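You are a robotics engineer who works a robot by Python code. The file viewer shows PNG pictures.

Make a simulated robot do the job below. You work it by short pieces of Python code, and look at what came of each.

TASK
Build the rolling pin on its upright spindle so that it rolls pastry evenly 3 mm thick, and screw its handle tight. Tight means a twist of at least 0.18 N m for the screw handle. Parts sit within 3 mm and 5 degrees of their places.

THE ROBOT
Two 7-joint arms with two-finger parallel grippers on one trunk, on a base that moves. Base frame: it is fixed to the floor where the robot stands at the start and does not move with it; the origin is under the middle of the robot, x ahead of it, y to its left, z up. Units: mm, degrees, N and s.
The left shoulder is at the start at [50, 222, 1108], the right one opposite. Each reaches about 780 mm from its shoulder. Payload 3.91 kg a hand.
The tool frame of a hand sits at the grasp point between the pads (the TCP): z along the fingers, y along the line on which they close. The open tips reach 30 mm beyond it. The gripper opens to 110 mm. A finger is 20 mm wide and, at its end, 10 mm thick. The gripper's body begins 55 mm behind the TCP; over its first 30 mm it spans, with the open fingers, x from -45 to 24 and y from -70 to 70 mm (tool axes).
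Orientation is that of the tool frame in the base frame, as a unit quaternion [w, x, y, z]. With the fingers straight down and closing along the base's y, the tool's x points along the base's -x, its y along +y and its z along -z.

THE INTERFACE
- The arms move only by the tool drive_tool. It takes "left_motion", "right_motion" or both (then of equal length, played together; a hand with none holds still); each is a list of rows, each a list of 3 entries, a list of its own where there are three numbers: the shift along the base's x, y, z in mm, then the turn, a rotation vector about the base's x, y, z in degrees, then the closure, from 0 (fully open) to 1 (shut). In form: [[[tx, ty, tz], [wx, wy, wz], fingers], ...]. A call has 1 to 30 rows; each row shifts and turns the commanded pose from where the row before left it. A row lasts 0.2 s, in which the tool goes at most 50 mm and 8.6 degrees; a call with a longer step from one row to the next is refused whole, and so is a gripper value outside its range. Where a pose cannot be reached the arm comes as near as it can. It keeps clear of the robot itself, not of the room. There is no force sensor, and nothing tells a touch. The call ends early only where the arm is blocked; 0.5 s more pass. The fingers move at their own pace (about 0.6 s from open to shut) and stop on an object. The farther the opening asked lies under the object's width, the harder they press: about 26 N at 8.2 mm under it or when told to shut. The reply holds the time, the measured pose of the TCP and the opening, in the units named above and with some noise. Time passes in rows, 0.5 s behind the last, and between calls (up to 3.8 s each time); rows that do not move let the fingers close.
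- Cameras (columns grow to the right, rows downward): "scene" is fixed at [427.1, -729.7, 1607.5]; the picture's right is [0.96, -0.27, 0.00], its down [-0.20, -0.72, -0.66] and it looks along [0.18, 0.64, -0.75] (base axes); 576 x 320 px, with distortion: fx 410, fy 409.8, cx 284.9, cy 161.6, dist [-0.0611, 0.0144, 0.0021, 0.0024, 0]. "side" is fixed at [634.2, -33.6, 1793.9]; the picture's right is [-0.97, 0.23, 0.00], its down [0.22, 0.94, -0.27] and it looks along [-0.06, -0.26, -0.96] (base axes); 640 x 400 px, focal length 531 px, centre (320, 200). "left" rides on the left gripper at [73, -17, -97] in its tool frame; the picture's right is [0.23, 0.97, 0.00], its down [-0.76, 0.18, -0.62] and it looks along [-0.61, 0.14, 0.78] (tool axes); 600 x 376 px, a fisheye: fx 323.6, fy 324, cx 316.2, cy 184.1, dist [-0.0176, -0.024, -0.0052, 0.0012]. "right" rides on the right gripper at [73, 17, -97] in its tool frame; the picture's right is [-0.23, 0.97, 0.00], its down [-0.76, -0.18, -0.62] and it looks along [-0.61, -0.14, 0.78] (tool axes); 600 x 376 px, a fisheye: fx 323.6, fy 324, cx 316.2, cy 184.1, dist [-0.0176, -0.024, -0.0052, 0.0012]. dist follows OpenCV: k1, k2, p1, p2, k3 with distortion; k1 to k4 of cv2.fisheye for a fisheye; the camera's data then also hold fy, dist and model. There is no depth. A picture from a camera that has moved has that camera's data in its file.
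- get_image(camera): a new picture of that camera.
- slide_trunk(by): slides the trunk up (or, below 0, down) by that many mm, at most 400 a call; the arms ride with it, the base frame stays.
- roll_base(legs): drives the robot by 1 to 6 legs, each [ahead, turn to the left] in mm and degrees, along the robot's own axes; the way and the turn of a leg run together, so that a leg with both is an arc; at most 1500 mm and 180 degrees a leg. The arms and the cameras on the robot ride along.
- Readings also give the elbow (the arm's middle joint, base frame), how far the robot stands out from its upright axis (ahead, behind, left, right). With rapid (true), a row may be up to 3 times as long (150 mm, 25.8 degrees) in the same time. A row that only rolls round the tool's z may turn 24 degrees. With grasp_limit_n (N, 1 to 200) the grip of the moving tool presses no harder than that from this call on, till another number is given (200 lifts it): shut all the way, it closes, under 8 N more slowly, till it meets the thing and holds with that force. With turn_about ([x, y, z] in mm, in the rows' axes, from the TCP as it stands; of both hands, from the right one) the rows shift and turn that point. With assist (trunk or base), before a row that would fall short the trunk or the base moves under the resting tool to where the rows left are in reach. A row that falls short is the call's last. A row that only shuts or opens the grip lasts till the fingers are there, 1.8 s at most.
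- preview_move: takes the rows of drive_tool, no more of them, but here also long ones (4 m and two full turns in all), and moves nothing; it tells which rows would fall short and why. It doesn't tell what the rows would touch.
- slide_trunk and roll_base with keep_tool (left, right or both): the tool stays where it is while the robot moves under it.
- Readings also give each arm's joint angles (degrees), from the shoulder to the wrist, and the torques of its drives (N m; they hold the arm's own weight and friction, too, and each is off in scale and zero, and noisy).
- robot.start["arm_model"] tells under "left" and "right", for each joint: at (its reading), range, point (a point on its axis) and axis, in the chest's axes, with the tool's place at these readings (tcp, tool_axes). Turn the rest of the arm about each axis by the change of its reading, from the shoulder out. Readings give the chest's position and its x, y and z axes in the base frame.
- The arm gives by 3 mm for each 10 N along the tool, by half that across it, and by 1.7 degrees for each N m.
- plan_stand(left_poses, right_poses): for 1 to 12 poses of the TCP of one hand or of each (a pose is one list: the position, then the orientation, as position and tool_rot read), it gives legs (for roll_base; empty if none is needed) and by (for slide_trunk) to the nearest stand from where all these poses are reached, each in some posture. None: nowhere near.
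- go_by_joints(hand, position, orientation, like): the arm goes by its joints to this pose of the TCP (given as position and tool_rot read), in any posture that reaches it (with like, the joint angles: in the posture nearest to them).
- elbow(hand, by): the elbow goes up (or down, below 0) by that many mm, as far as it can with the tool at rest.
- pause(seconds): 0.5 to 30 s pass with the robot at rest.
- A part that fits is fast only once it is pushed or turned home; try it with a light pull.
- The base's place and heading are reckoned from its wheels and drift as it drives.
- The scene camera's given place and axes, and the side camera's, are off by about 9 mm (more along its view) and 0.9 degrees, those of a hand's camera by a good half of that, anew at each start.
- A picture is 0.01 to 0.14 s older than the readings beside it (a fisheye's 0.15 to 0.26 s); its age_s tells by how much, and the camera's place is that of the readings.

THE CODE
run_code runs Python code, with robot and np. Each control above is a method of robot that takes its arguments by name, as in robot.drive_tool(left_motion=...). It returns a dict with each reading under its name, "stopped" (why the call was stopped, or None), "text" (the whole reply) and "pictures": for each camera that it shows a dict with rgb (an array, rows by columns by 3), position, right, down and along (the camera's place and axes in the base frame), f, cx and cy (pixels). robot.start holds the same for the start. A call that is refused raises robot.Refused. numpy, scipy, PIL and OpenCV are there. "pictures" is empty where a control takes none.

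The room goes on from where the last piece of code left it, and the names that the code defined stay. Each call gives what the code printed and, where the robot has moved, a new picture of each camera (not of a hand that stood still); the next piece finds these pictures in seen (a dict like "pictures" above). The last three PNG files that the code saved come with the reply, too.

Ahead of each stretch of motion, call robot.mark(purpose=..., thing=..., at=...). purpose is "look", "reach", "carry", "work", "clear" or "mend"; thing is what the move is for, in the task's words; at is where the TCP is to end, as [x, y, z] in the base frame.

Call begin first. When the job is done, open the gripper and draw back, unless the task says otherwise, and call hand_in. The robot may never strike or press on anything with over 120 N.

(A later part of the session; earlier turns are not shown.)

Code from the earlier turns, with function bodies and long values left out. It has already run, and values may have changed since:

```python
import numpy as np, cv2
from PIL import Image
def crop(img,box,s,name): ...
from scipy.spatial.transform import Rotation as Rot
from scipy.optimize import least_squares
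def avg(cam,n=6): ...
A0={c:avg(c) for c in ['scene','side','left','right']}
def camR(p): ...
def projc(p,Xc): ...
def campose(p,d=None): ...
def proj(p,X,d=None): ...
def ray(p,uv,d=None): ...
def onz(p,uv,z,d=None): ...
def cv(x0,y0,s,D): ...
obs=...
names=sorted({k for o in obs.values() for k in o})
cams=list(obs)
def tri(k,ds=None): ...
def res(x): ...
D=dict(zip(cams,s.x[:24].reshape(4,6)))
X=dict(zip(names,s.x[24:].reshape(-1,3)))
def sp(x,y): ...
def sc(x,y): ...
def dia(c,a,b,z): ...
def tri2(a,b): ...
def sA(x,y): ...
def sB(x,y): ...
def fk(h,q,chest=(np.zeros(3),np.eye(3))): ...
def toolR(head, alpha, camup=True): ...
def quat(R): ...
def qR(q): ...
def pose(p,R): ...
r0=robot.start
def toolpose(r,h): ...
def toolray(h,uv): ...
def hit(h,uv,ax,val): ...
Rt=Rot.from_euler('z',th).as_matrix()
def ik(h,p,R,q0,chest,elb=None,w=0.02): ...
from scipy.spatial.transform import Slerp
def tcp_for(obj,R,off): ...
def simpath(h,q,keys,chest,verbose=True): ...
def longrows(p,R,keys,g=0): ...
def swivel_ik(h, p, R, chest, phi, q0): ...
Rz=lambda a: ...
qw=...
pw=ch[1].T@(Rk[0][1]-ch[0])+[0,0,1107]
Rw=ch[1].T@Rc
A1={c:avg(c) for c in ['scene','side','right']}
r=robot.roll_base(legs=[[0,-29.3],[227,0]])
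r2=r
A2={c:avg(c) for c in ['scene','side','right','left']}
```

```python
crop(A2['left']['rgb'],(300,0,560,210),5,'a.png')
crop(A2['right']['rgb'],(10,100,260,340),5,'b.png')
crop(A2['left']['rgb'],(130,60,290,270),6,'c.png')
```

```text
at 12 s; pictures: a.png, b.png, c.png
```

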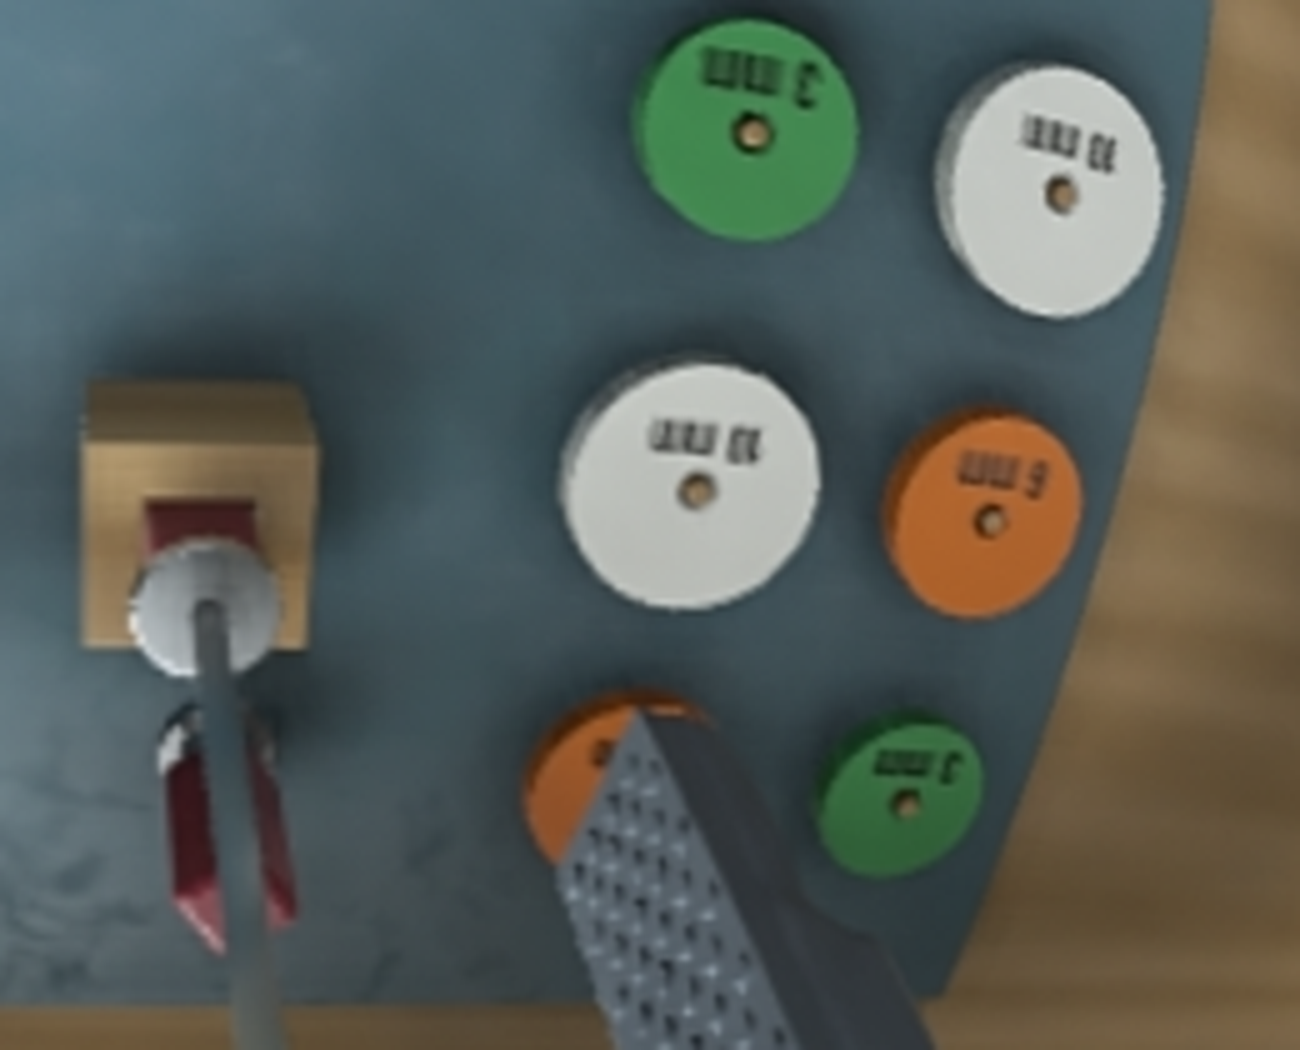

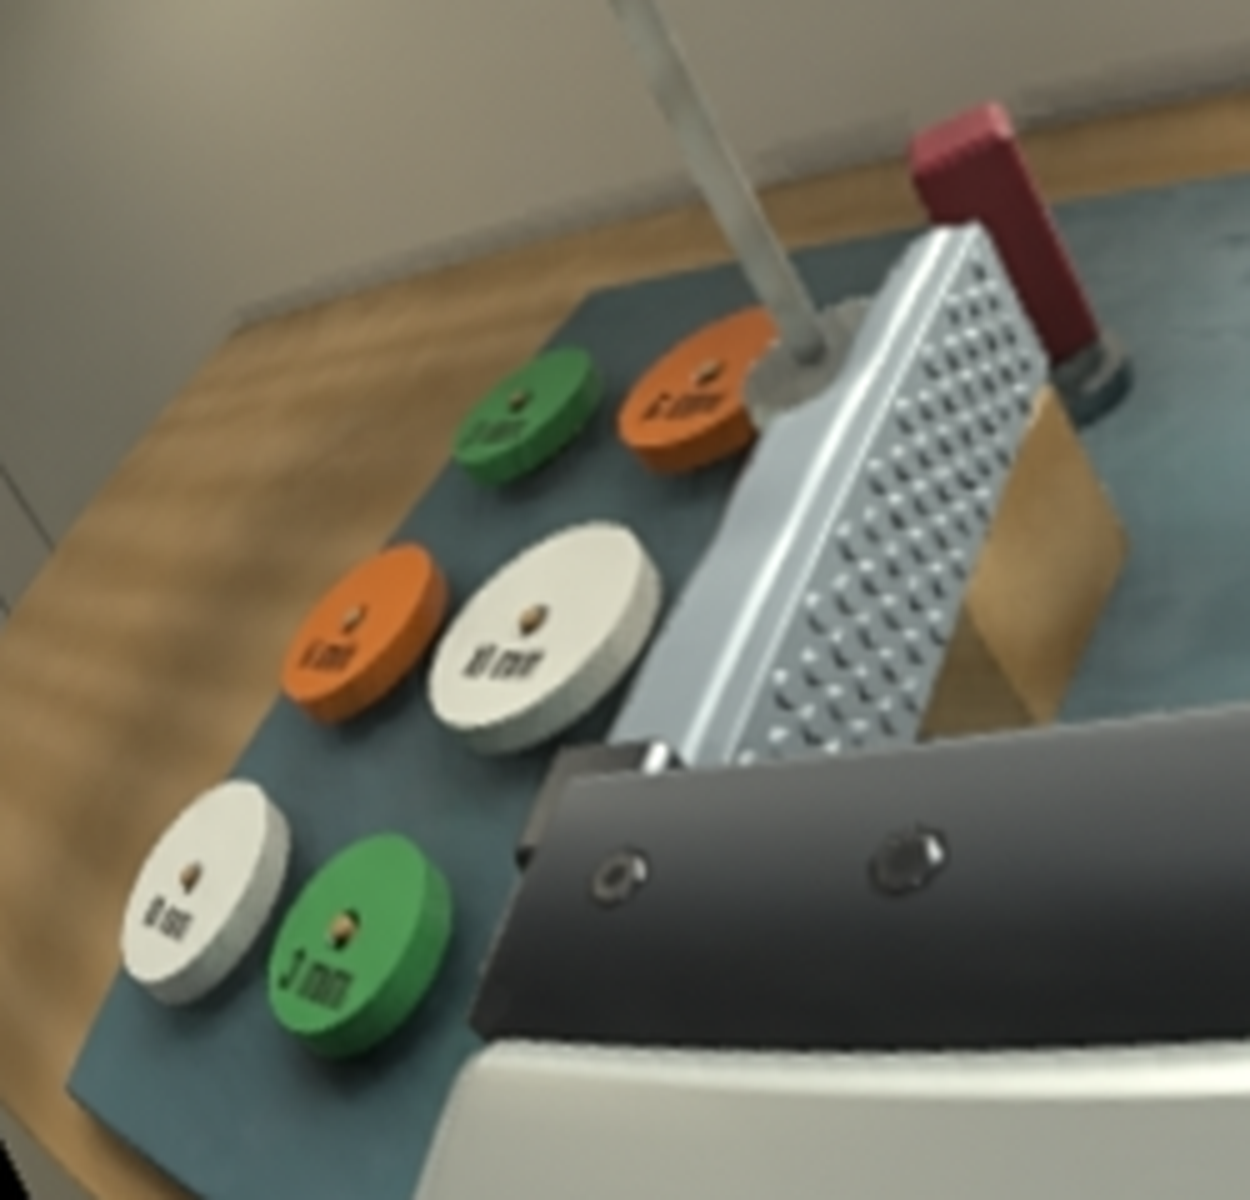

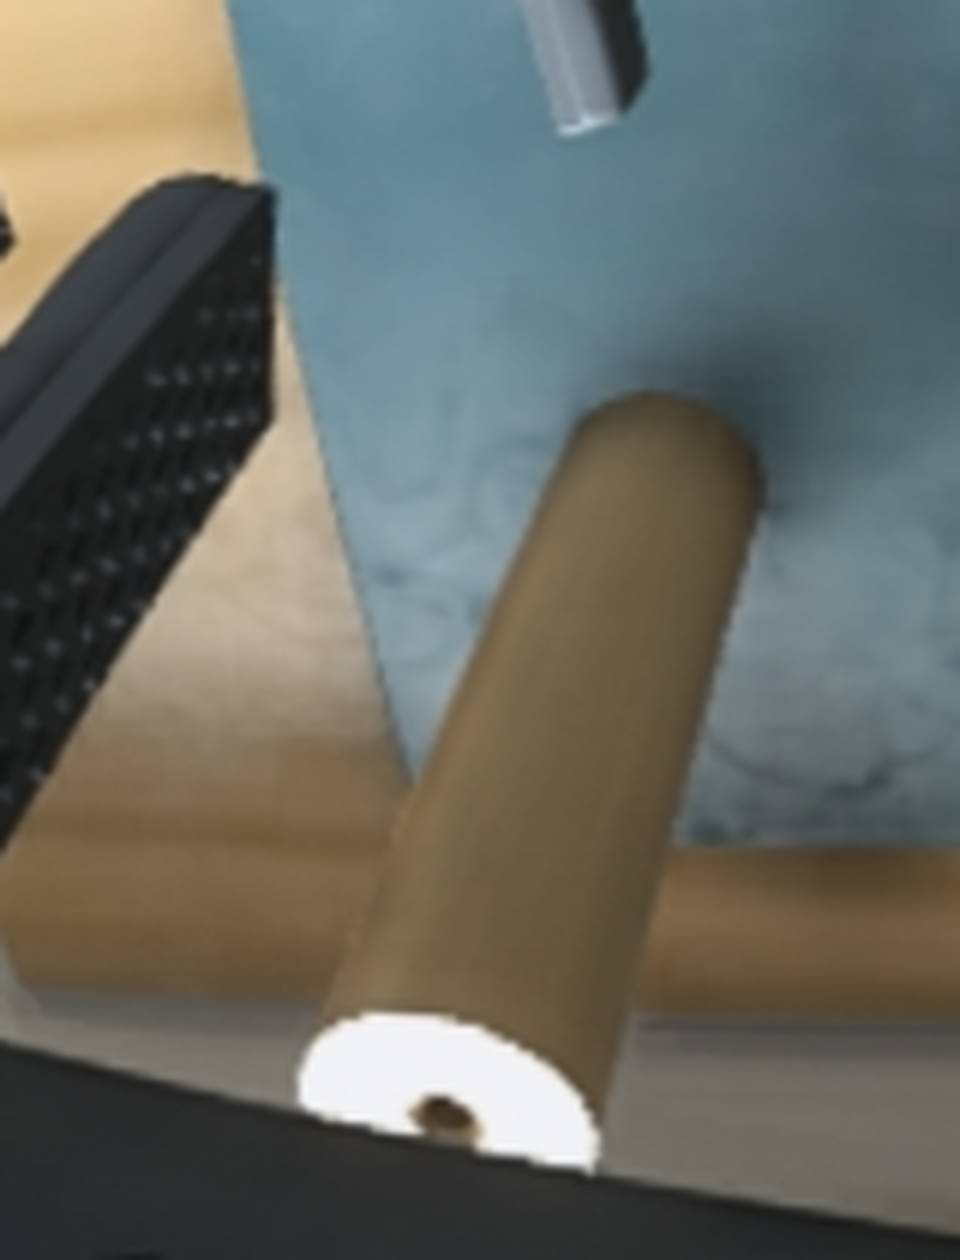

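```python
def mosaic(items,name,s=10):
    ims=[]
    for img,(x0,y0,x1,y1) in items:
        ims.append(np.array(Image.fromarray(img[y0:y1,x0:x1]).resize(((x1-x0)*s,(y1-y0)*s),Image.BICUBIC)))
    H=max(i.shape[0] for i in ims)
    Image.fromarray(np.hstack([np.pad(i,((0,H-i.shape[0]),(0,0),(0,0))) for i in ims])).save(name)
gam=lambda im,g=.6:(255*(im/255.)**g).astype(np.uint8)
mosaic([(gam(A0['right']['rgb']),(180,135,240,195)),(gam(A0['right']['rgb']),(410,90,470,150))],'a.png')
mosaic([(gam(A2['left']['rgb']),(135,80,195,140)),(gam(A0['left']['rgb']),(400,130,460,190))],'b.png')
crop(A2['right']['rgb'],(260,0,460,210),5,'c.png')
```

```text
at 12 s; pictures: a.png, b.png, c.png
```

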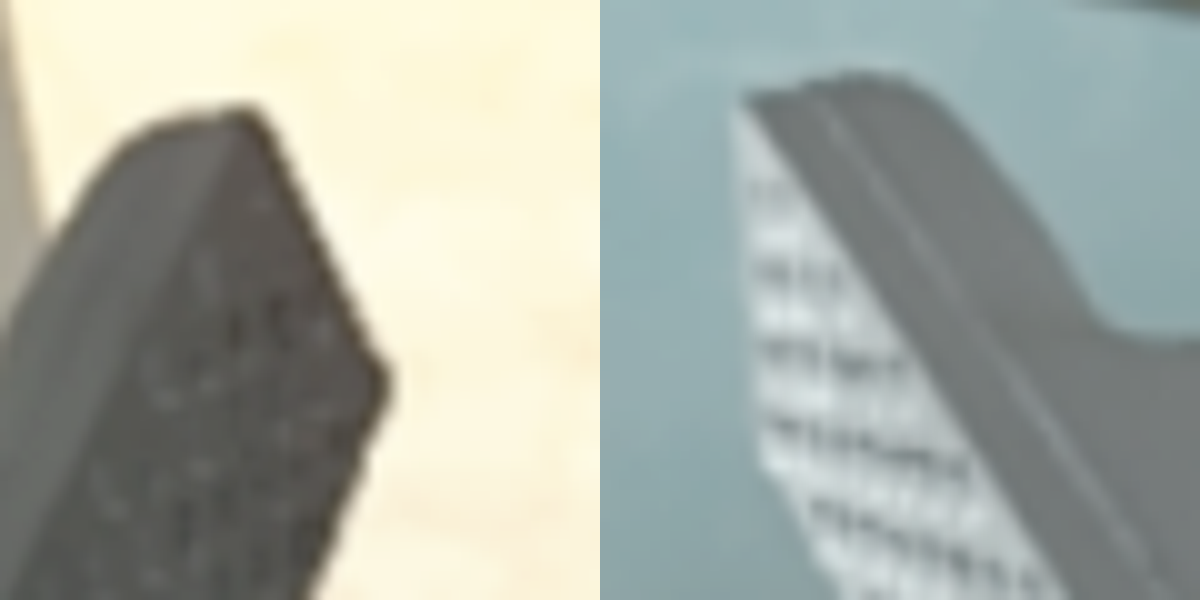

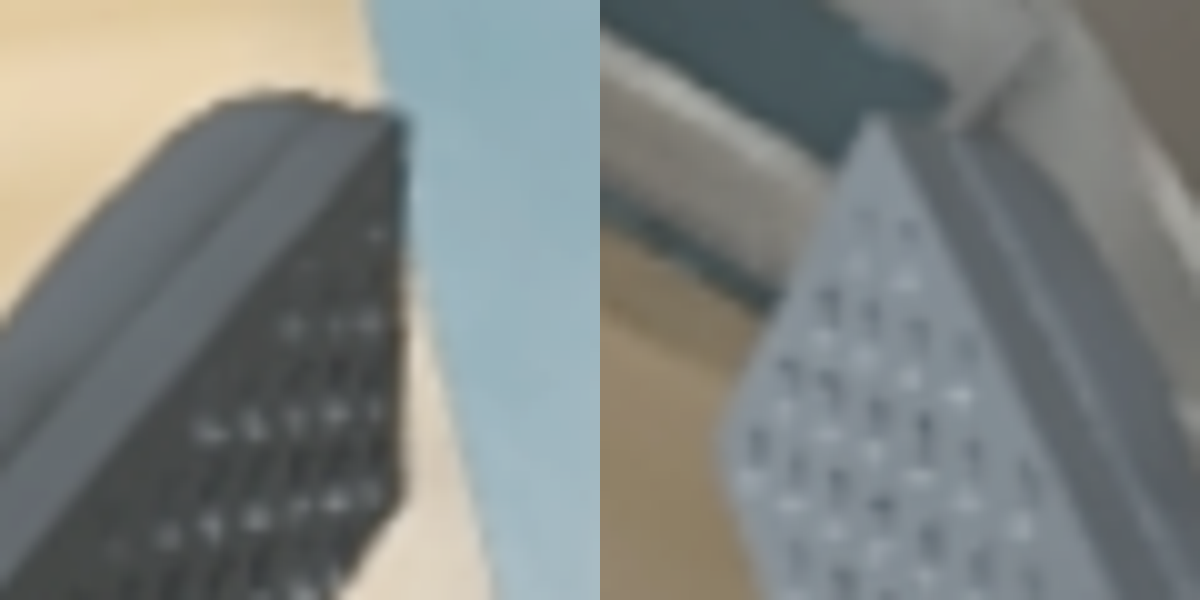

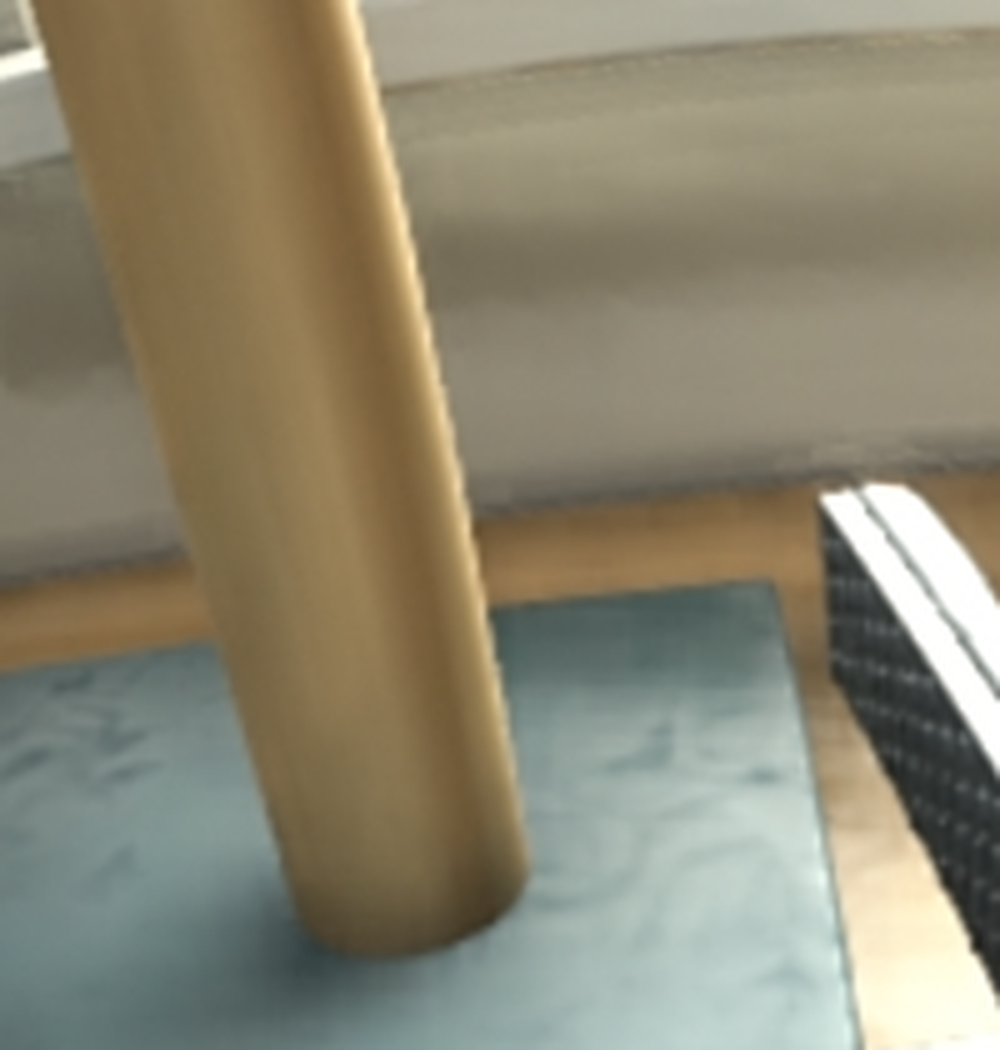

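```python
views=[]
def addview(name,cam,pic,o,old=False,sig=.4):
    global views
    views=[v for v in views if v['name']!=name]
    views.append(dict(name=name,cam=cam,pic=pic,obs=o,old=old,sig=sig))
for c in cams: addview('0'+c,c,A0[c],obs[c],True)
addview('1right','right',A1['right'],cv(250,0,4,dict(G2=(651,327),O1=(886,362),O2=(529,438),W2=(352,598),G1=(669,678),mFL=(622,279),mNL=(40,770),col=(1267,379))),True)
o=cv(300,0,5,dict(G1=(753,133),W2=(1061,195),W1=(697,490),O2=(991,521),G2=(905,803),col=(205,610),mFL=(944,997)));o.update(cv(130,60,6,dict(bar=(443,1118))))
addview('2left','left',A2['left'],o)
o=cv(10,100,5,dict(G2=(519,399),O1=(709,373),O2=(353,617),W1=(533,619),W2=(191,877),G1=(344,929),mFL=(588,295),mNL=(67,1086),col=(808,354),han=(957,136)));o.update(cv(260,0,5,dict(mFR=(775,581))))
addview('2right','right',A2['right'],o)
pads={'right':[((1,-1),(205.0,144.7)),((-1,-1),(219.1,173.1)),((1,1),(422.7,98.8)),((-1,1),(425.3,136.0))],
'left':[((1,-1),(175.7,90.3)),((-1,-1),(175.0,129.8)),((1,1),(427.2,140.5)),((-1,1),(410.9,173.5))]}
# nominal cameras in the tool frame
TC={}
for h in ('left','right'):
    sg=1 if h=='right' else -1
    al=np.array([-0.6066,-0.1421*sg,0.7822]);rt=np.array([-0.227*sg,0.9739,0]);rt-=al*(al@rt)/(al@al)
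    t=dict(A0[h]);t.update(position=np.array([73.,17*sg,-97]),right=rt,down=np.cross(al,rt),along=al);TC[h]=t
    for rr,A in ((r0,A0),(r2,A2)):
        p,R=toolpose(rr,h);print(h,R.T@(A[h]['position']-p),R.T@A[h]['along'],R.T@A[h]['right'])
extra=[]  # further residual functions f(D,X,toold)
def BA(verbose=True):
    global D,X,drift,padg,VN,names,DV
    names=sorted({k for v in views for k in v['obs']}|set(X))
    hv=[v for v in views if v['cam'] in('left','right')]
    def unpack(x):
        D=dict(zip(cams,x[:24].reshape(4,6)));dr=x[24:27];pg=x[27:30];n=30+6*len(hv)
        vn={v['name']:x[30+6*i:36+6*i] for i,v in enumerate(hv)}
        return D,dr,pg,vn,dict(zip(names,x[n:].reshape(-1,3)))
    def f(x,show=False):
        D,dr,pg,vn,X=unpack(x);r=[];Rd=Rz(dr[2]);c0=np.array([185,-104,0.])
        toold=lambda P:(np.atleast_2d(P)-c0)@Rd.T+c0+[dr[0],dr[1],0]
        for v in views:
            ks=list(v['obs'])
            d=D[v['cam']]+vn.get(v['name'],0)
            if ks:
                P=np.array([X[k] for k in ks])
                e=proj(v['pic'],toold(P) if v['old'] else P,d)-np.array([v['obs'][k] for k in ks]);r+=list(e.ravel()/v['sig'])
                if show:print(v['name'],{k:tuple(float(b) for b in a.round(1)) for k,a in zip(ks,e)})
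            for fn in v.get('fns',[]):
                e=fn(v['pic'],d,X);r+=list(e)
                if show:print('   fn',np.round(e,1))
        for h in pads:
            e=proj(TC[h],[[a*pg[0],b*pg[1],pg[2]] for (a,b),_ in pads[h]],D[h])-np.array([u for _,u in pads[h]]);r+=list(e.ravel()/.4)
            if show:print('pads',h,e.ravel())
        r+=list((pg-[10,55,30])/[.7,.3,.7])
        for c in cams:
            s=1 if c in('side','scene') else .6
            r+=list(D[c][:3]/(np.array([4.5,4.5,7])*s))+list(D[c][3:]/(.55*s))
        r+=list(dr/[6,6,.7])
        for k in vn:r+=list(vn[k]/[.3,.3,.3,.07,.07,.07])
        for g in (['O1','W1','G1','G2','O2','W2'],['mFR','mNR','mNL','mFL']):
            z=np.array([X[k][2] for k in g]);r+=list((z-z.mean())/.2)
        r+=list((X['tip'][:2]-X['col'][:2])/.7)
        for k in names:r+=list((X[k]-Xp[k])/100)
        return np.array(r)
    Xp={k:X[k].copy() for k in names}
    x0=np.r_[np.array([D[c] for c in cams]).ravel(),drift,padg,np.zeros(6*len(hv)),np.array([X[k] for k in names]).ravel()]
    s=least_squares(f,x0,loss='soft_l1',f_scale=2)
    D,drift,padg,VN,X=unpack(s.x)
    DV={v['name']:D[v['cam']]+VN.get(v['name'],0) for v in views}
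    if verbose:f(s.x,True)
    sd=np.sqrt(np.diag(np.linalg.inv(s.jac.T@s.jac)))[30+6*len(hv):].reshape(-1,3)
    print('cost',s.cost,'drift',drift,'pad',padg);print(D)
    for k,a in zip(names,sd):print(k,X[k],a)
drift=np.zeros(3);padg=np.array([10,55,30.])
BA()
```

```text
left [ 73.5 -17.8 -96.8] [-0.61  0.14  0.78] [ 0.23  0.97 -0.  ]
left [ 72.07 -15.25 -96.8 ] [-0.61  0.14  0.78] [0.23 0.97 0.  ]
right [ 72.51  15.9  -97.05] [-0.61 -0.14  0.78] [-0.23  0.97  0.  ]
right [ 72.82  14.95 -97.39] [-0.61 -0.14  0.78] [-0.23  0.97 -0.  ]
0side {'O1': (0.4, -0.0), 'W1': (-0.0, -0.2), 'G1': (-0.1, 0.4), 'G2': (0.3, -0.2), 'O2': (-0.0, -0.1), 'W2': (-0.1, 0.1), 'mFR': (-0.3, -0.3), 'mNR': (-0.1, -0.1), 'mNL': (-0.1, 0.2), 'mFL': (-0.0, 0.1), 'bar': (0.0, 0.5), 'tip': (0.0, -0.1), 'col': (0.3, -0.1), 'han': (-0.1, -0.2)}
0scene {'W2': (0.0, -0.0), 'O2': (0.2, 0.1), 'G2': (0.3, -0.0), 'G1': (0.1, 0.1), 'W1': (-0.2, -0.0), 'O1': (0.1, 0.2), 'mNL': (0.0, -0.4), 'mFL': (-0.5, 0.0), 'bar': (0.2, -0.0), 'tip': (-0.3, 0.0), 'col': (-0.1, -0.1), 'han': (0.1, 0.1)}
0left {'G1': (0.1, -0.1), 'W2': (0.3, -0.0), 'W1': (0.1, 0.4), 'O2': (0.4, -0.1), 'O1': (0.3, 0.2), 'G2': (0.3, 0.1), 'mNR': (-0.5, 0.1), 'mNL': (-0.2, -0.1), 'bar': (-1.6, -0.8)}
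0right {'G1': (-0.2, -0.0), 'W2': (0.0, 0.2), 'mNR': (0.2, -0.3), 'mNL': (-0.0, 0.2), 'col': (0.2, -0.1)}
1right {'G2': (-0.0, -0.1), 'O1': (0.1, -0.2), 'O2': (-0.0, -0.0), 'W2': (0.7, 0.4), 'G1': (0.3, 0.1), 'mFL': (-0.3, -0.5), 'mNL': (-0.0, 0.1), 'col': (-0.2, -0.5)}
2left {'G1': (0.1, -0.1), 'W2': (0.1, -0.2), 'W1': (-0.3, 0.1), 'O2': (-0.3, -0.0), 'G2': (-0.2, 0.3), 'col': (0.3, 0.2), 'mFL': (-0.3, -0.4), 'bar': (0.2, 0.3)}
2right {'G2': (-0.2, 0.3), 'O1': (0.0, -0.1), 'O2': (-0.0, 0.1), 'W1': (-0.3, 0.1), 'W2': (-0.4, -0.2), 'G1': (-0.3, -0.1), 'mFL': (0.4, -0.4), 'mNL': (-0.0, 0.2), 'col': (1.2, 0.2), 'han': (-0.2, 0.1), 'mFR': (-0.1, 0.5)}
pads right [-0.   -0.5  -0.1   0.57  0.12  1.37 -0.43 -1.1 ]
pads left [-0.23 -0.16  0.31 -0.2  -0.09 -0.23 -0.07  0.74]
cost 64.10929119833517 drift [-2.38 -3.29 -0.27] pad [ 9.75 55.34 29.66]
{'side': array([ 4.4 ,  0.74, -1.26, -0.4 , -0.19,  0.03]), 'scene': array([-0.09,  2.1 ,  0.8 ,  0.31, -0.27, -0.4 ]), 'left': array([ 7.64,  0.53, 10.71,  0.45,  0.34,  0.08]), 'right': array([  1.44,   2.52, -11.42,  -0.05,  -0.03,   0.3 ])}
G1 [ 592.03 -111.17  831.79] [0.94 0.94 1.  ]
G2 [808.11 -77.43 831.79] [1.42 1.21 1.02]
O1 [ 781.87 -167.57  831.77] [1.34 0.99 1.01]
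O2 [713.69 -48.96 831.84] [1.19 1.19 1.01]
W1 [ 687.02 -139.66  831.76] [1.09 0.97 1.01]
W2 [618.31 -20.63 831.8 ] [1.04 1.18 1.01]
bar [ 687.2  -423.86 1013.39] [1.09 0.81 1.03]
col [ 658.44 -270.6   891.96] [0.96 0.66 0.85]
han [ 741.95 -284.51  890.75] [1.25 0.76 0.99]
mFL [918.88 -47.55 811.36] [1.8  1.45 1.14]
mFR [ 776.58 -543.    811.43] [1.77 1.02 1.14]
mNL [559.87  57.96 811.39] [1.13 1.37 1.12]
mNR [ 414.95 -436.6   811.36] [1.12 1.   1.14]
tip [ 659.05 -270.47 1121.65] [1.02 0.84 1.53]
at 12 s; pictures: none, as the robot has not moved
```

```python
from scipy.interpolate import PchipInterpolator, CubicSpline
from scipy.spatial.transform import RotationSpline
def campose_tool(pic,h):
    Rn=camR(TC[h]);Rw=camR(pic);R=Rw.T@Rn
    return np.array(pic['position'])-R@TC[h]['position'],R
def now(h):
    p=robot.get_image(camera=h)['pictures'][h];return campose_tool(p,h)
def smooth(p0,R0,g0,keys,vmax=42,wmax=8.0,ease=True,nmin=2):
    P=np.array([p0]+[k[0] for k in keys],float);Rs=Rot.from_matrix([R0]+[k[1] for k in keys]);G=np.array([g0]+[k[2] for k in keys],float)
    seg=np.maximum(np.linalg.norm(np.diff(P,axis=0),axis=1)/vmax,np.degrees((Rs[1:]*Rs[:-1].inv()).magnitude())/wmax);T=np.r_[0,np.cumsum(np.maximum(seg,1e-3))]
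    fp=PchipInterpolator(T,P);fr=Slerp(T,Rs)
    ts=np.linspace(0,T[-1],600);pp=fp(ts);rr=fr(ts)
    ds=np.maximum(np.linalg.norm(np.diff(pp,axis=0),axis=1)/vmax,np.degrees((rr[1:]*rr[:-1].inv()).magnitude())/wmax);S=np.r_[0,np.cumsum(ds)]+np.arange(600)*1e-9
    n=nmin
    while True:
        w=np.ones(n)
        if ease:
            i=np.arange(n);w=np.minimum(np.minimum((i+1)/2.2,(n-i)/3.),1)
        if w.max()*S[-1]/w.sum()<=1.0:break
        n+=1
    tt=np.interp(np.cumsum(w)/w.sum()*S[-1],S,ts);tt=np.clip(tt,0,T[-1])
    return [(fp(t),fr(t).as_matrix(),float(np.interp(t,T,G))) for t in tt]
def torows(p,R,path):
    rows=[]
    for p1,R1,g in path:
        rows.append([[float(a) for a in p1-p],[float(a) for a in Rot.from_matrix(R1@R.T).as_rotvec(degrees=True)],float(np.clip(g,0,1))]);p,R=p1,R1
    return rows
def boxpts(x,y,z,st=5):
    g=np.meshgrid(*[np.linspace(a,b,max(2,int(np.ceil((b-a)/st))+1)) for a,b in (x,y,z)]);return np.stack([a.ravel() for a in g],1)
def handpts(h,g):
    w=55*(1-g);sg=1 if h=='right' else -1
    parts=dict(f1=boxpts((-10,10),(w,w+10),(0,30)),f2=boxpts((-10,10),(-w-10,-w),(0,30)),f3=boxpts((-11,11),(w,w+15),(-58,0)),f4=boxpts((-11,11),(-w-15,-w),(-58,0)),
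      body=boxpts((-24,24),(-57,57),(-102,-55)),box=boxpts((-45,-24),(-20,20),(-115,-65)),cam=boxpts((58,95),(sg*17-18,sg*17+18),(-125,-88)),wrist=boxpts((-36,36),(-36,36),(-222,-102),8))
    return parts
def dcyl(P,c,r,z0,z1):
    a=np.hypot(P[:,0]-c[0],P[:,1]-c[1])-r;b=np.maximum(z0-P[:,2],P[:,2]-z1)
    return np.where((a>0)&(b>0),np.hypot(a,b),np.maximum(a,b))
def dbox(P,lo,hi):
    Q=P@Rt;d=np.maximum(np.array(lo)-Q,Q-np.array(hi));return np.where(d.max(1)>0,np.linalg.norm(np.maximum(d,0),axis=1),d.max(1))
ct=Rt.T@X['col']
OB=dict(mat=lambda P:dbox(P,[495,-700,0],[1000,700,X['mNL'][2]]),shelf=lambda P:dbox(P,[ct[0]+60,ct[1]+35,1312],[1000,700,1700]),
 spindle=lambda P:dcyl(P,X['col'],4.5,880,1123),collar=lambda P:dcyl(P,X['col'],18,855,892),block=lambda P:dbox(P,[ct[0]-29,ct[1]-29,800],[ct[0]+29,ct[1]+29,861]),
 bar=lambda P:dcyl(P,X['bar'],26,800,1014),han=lambda P:dcyl(P,X['han'],17,800,892))
for k,rad in dict(G1=29,G2=29,O1=32.5,O2=32.5,W1=36,W2=36).items(): OB[k]=(lambda P,k=k,rad=rad:dcyl(P,X[k],rad,800,X[k][2]))
def clearance(h,path,lim=30,skip=()):
    best={}
    for i,(p,R,g) in enumerate(path):
        for pn,Q in handpts(h,g).items():
            P=Q@R.T+p
            for k,f in OB.items():
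                if k in skip:continue
                d=f(P).min()
                if d<best.get(k,(lim,))[0]:best[k]=(round(float(d),1),pn,i)
    return best
GR={'left':0.,'right':0.}
def plan(h,keys,skip=(),**kw):
    p,R=now(h);path=smooth(p,R,GR[h],keys,**kw);rows=torows(p,R,path)
    print(len(rows),'rows; clearance',clearance(h,path,skip=skip));print(robot.preview_move(**{h+'_motion':rows[:30]})['text'])
    return rows
def short(r,hs):
    for h in hs:
        print(h,'read',r[h+'_position'],'width',r[h+'_grip_width'],'q',r[h+'_joint angles'],'tq',r[h+'_joint torques'],'elbow',r[h+'_elbow'])
        p,R=now(h);print('   cam-tcp',p,'x',R[:,0].round(3).tolist(),'z',R[:,2].round(3).tolist())
    print('chest',r['chest position'],'clock',r['clock'],'stopped',r['stopped'])
def run(h,rows,**kw):
    global last
    last=robot.drive_tool(**{h+'_motion':rows},**kw);GR[h]=rows[-1][2];short(last,[h]);return last
# ring thickness from the side view
pic=A1['right'];d=DV['1right'];C,_=campose(pic,d)
Rd_=Rz(drift[2]);c0=np.array([185,-104,0.]);g1=Rd_@(X['G1']-c0)+c0+[drift[0],drift[1],0]
u=(C-g1)*[1,1,0];u/=np.linalg.norm(u)
for t in (0,8,10,12):print(t,(proj(pic,g1+29*u-[0,0,t],d)[0]+.5-[250,0])*4)
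TH=-16.62
RL1=toolR(TH-45,54);roff=np.array([-3,0,21.])
pG2=tcp_for(X['G2']-[0,0,5],RL1,roff);pre=pG2-RL1[:,2]*35+[0,0,30]
print(pG2,pre,clearance('left',[(pG2,RL1,.27)]))
p,R=now('left');print(p)
rows=plan('left',[(np.array([585,-150,1105.]),toolR(200,0),.05),(np.array([690,-20,1000.]),toolR(262,25),.2),(pre,RL1,.27)])
```

```text
0 [646.93 720.95]
8 [648.15 747.39]
10 [648.43 753.87]
12 [648.7  760.29]
[800.87 -64.03 841.56] [787.41 -39.12 892.13] {'mat': (4.4, 'f1', 0), 'G2': (11.2, 'f2', 0), 'O1': (21.8, 'f1', 0), 'O2': (11.5, 'f3', 0)}
[ 552.19 -273.38 1121.25]
22 rows; clearance {}
every row is in reach
at 12 s; pictures: scene, side
```

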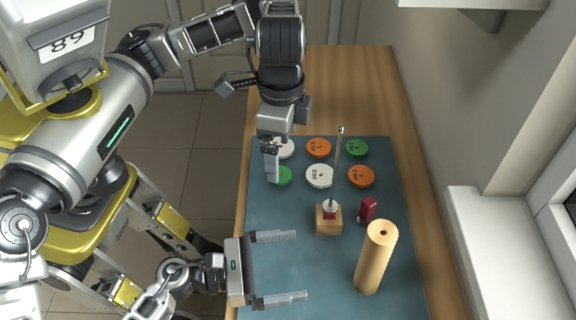

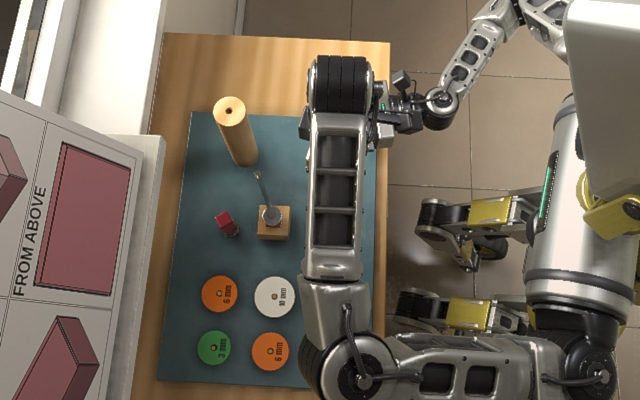

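```python
print(C,g1,u,(proj(pic,g1,d)[0]+.5-[250,0])*4)
def circle(c,r,n=48,R=np.eye(3)):
    a=np.linspace(0,2*np.pi,n,endpoint=False);return np.array(c)+np.stack([r*np.cos(a),r*np.sin(a),0*a],1)@R.T
def overlay(pic,d,box,s,name,sets,g=1.):
    x0,y0,x1,y1=box
    im=np.array(Image.fromarray(gam(pic['rgb'],g)[y0:y1,x0:x1]).resize(((x1-x0)*s,(y1-y0)*s),Image.BICUBIC))
    cols=[(255,0,0),(0,0,255),(255,255,0),(255,0,255),(0,255,255)]
    for i,P in enumerate(sets):
        for uv in (proj(pic,P,d)+.5-[x0,y0])*s:
            if np.all(np.abs(uv)<1e4):cv2.circle(im,(int(uv[0]),int(uv[1])),1,cols[i%5],-1)
    Image.fromarray(im).save(name)
overlay(pic,d,(370,135,470,210),10,'a.png',[circle(g1,29),circle(g1-[0,0,10],29),circle(g1,5.5,16)])
overlay(A2['left'],DV['2left'],(300,0,560,210),5,'b.png',[circle(X['G1'],29),circle(X['G2'],29),circle(X['col'],17.5),circle(X['G1'],5.5,16)])
```

```text
[[ 0.37 -0.9  -0.22]
 [-0.64 -0.07 -0.76]
 [ 0.67  0.42 -0.61]] [ 589.61 -116.34  831.79] [[-0.57  0.11 -0.  ]
 [-0.57  0.11 -0.  ]
 [-0.57  0.11 -0.  ]] [670.17 678.22]
at 12 s; pictures: a.png, b.png
```

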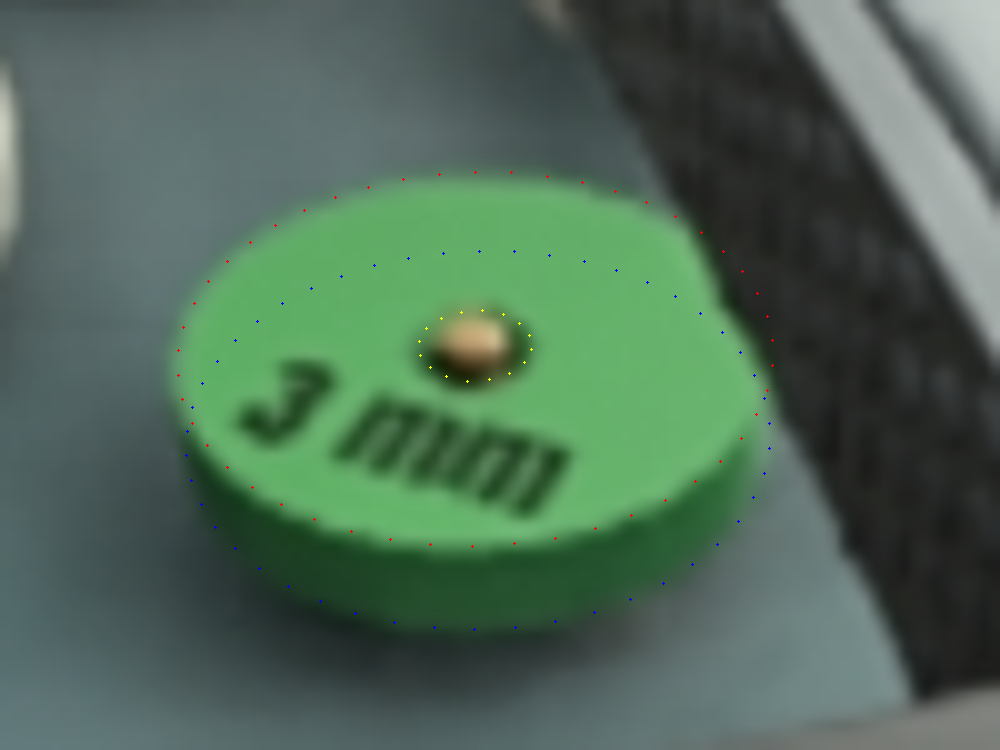

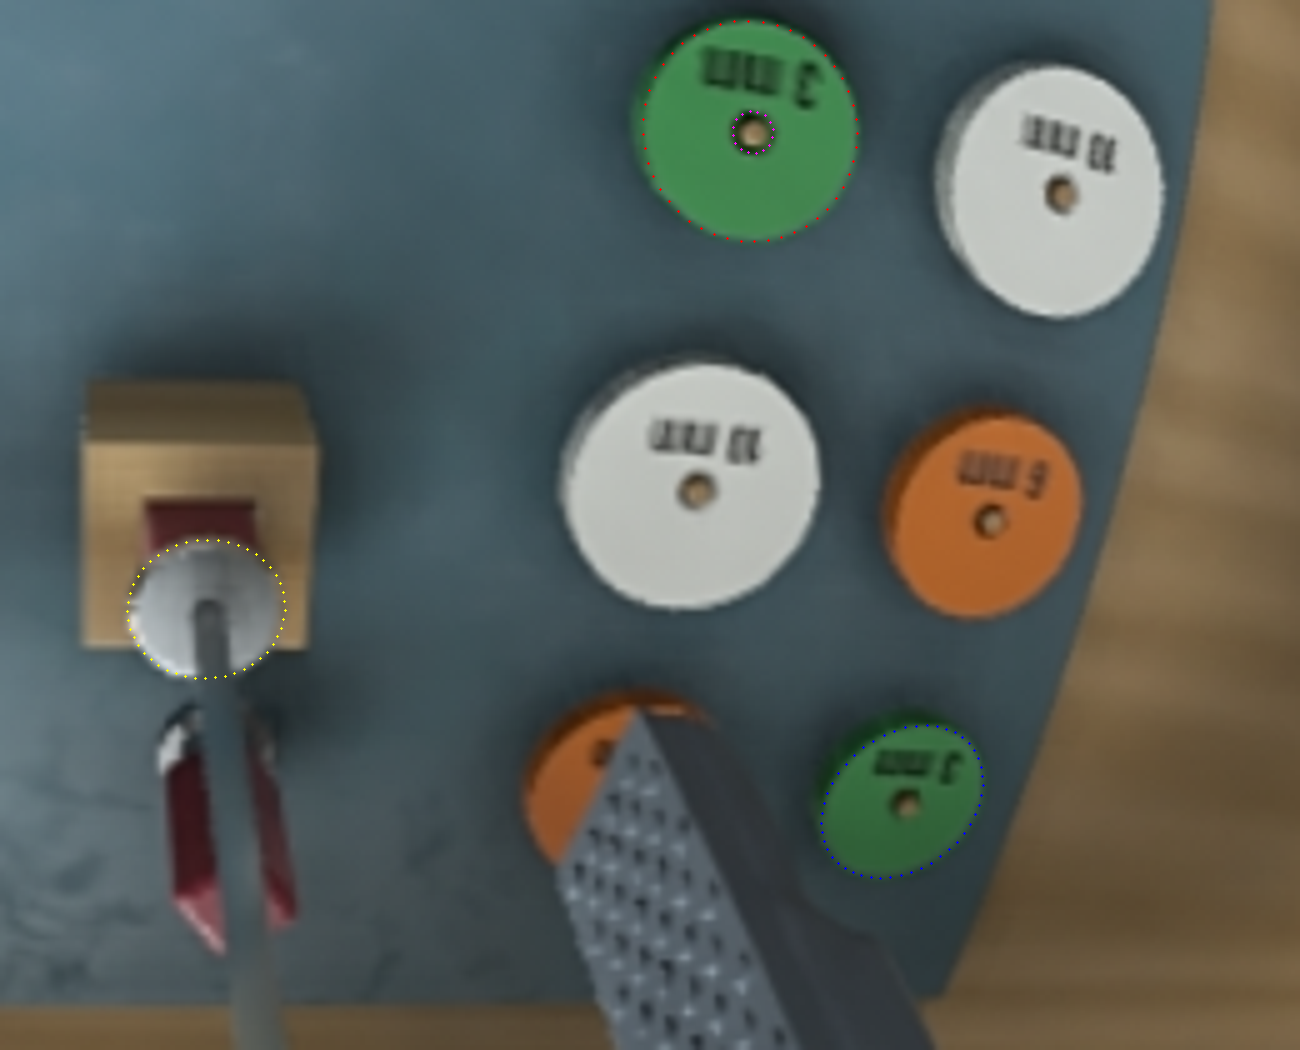

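```python
robot.mark(purpose="reach",thing="first 3 mm ring",at=[float(a) for a in pG2])
run('left',rows)
A3={c:avg(c) for c in ['left']}
overlay(A3['left'],D['left'],(130,20,480,280),4,'a.png',[circle(X['G2'],29),circle(X['G2'],5.5,16),circle(X['O1'],32.5),circle(X['O2'],32.5),circle(X['col'],17)])
```

```text
left read [786.5, -40.2, 892.5] width 81.0 q [89.3, 83.2, -109.6, 104.2, -68.9, 18.8, -31.0] tq [10.32, 1.81, 5.66, 0.81, 0.09, -0.72, -0.02] elbow [527.8, 293.5, 1103.9]
   cam-tcp [787.26 -38.65 892.45] x [0.283, -0.518, 0.807] z [0.385, -0.71, -0.59]
chest [185.4, -104.1, 1111.4] clock 16.5 stopped None
at 16 s; pictures: scene, left, side, a.png
```

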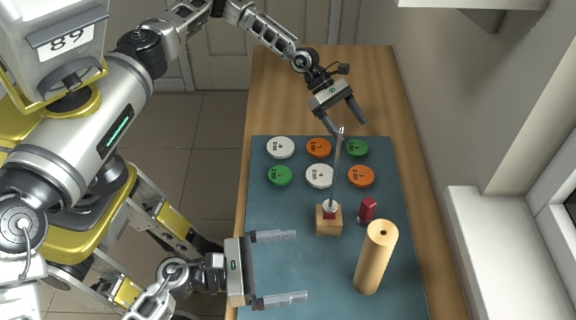

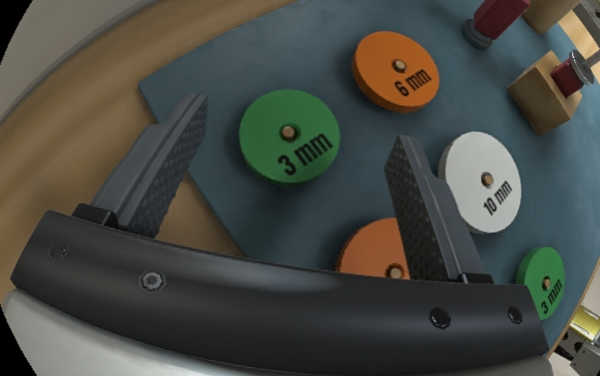

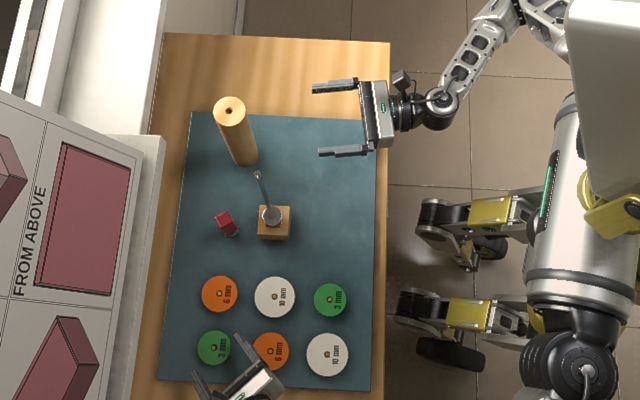

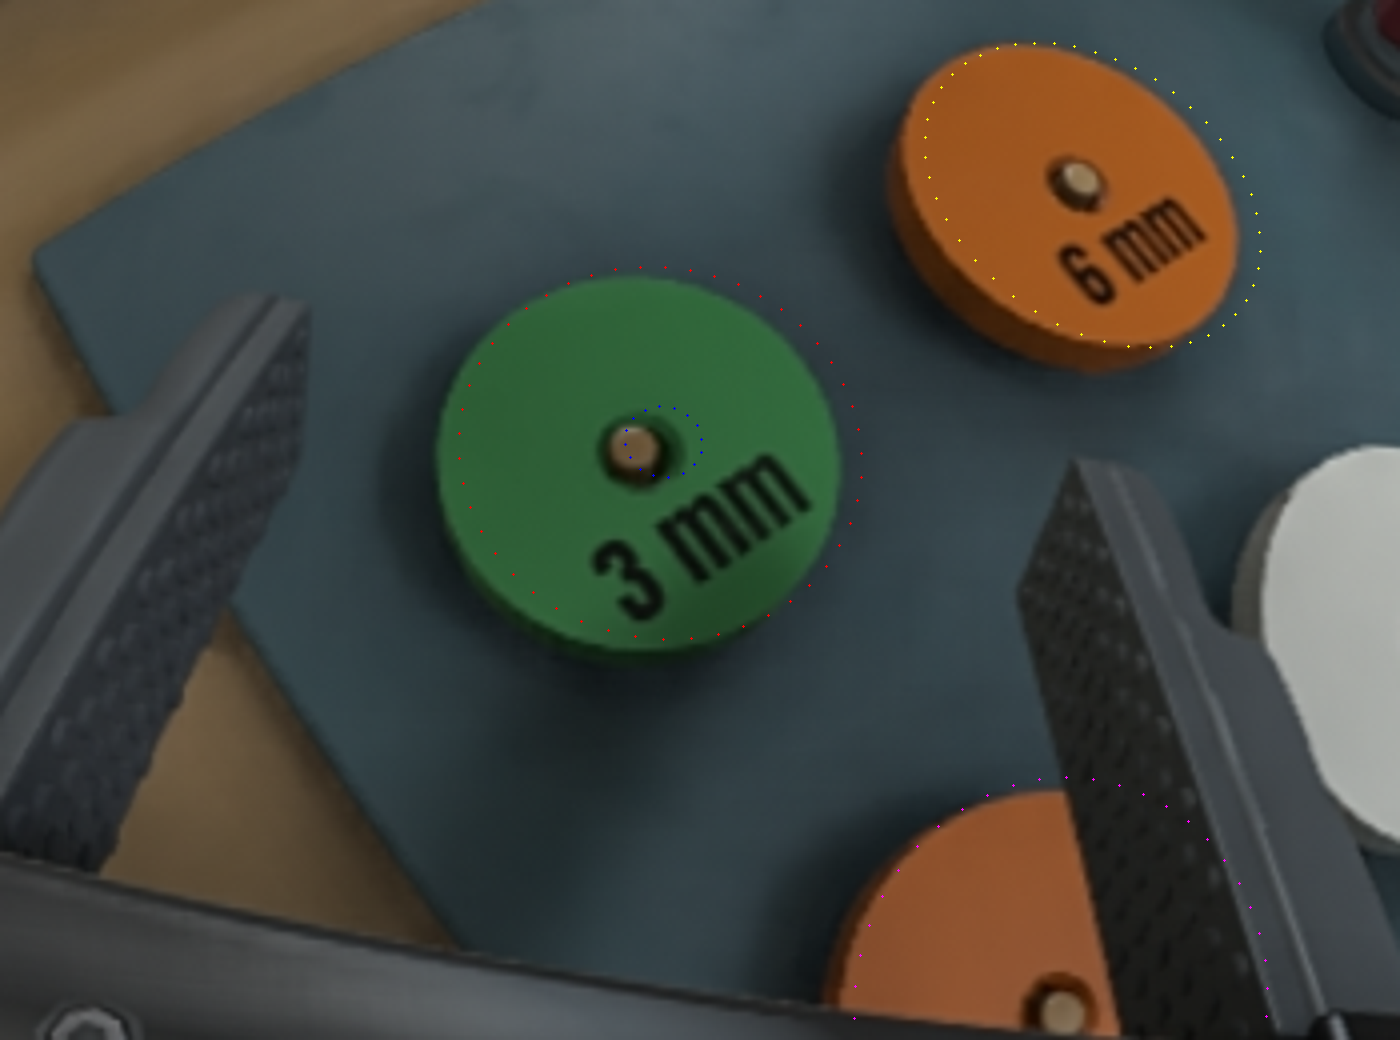

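```python
crop(gam(A3['left']['rgb'],.7),(430,0,600,330),4,'a.png')
A3['right']=avg('right');A3['side']=avg('side');A3['scene']=avg('scene')
print(campose_tool(A3['right'],'right')[0],campose_tool(A2['right'],'right')[0],last['right_position'],r2['right_position'])
crop(A3['side']['rgb'],(300,60,400,170),9,'b.png')
crop(A3['scene']['rgb'],(230,215,320,320),9,'c.png')
```

```text
[ 520.53 -403.23  945.52] [ 520.53 -403.23  945.51] [520.5, -405.1, 945.5] [520.5, -405.1, 945.5]
at 16 s; pictures: a.png, b.png, c.png
```

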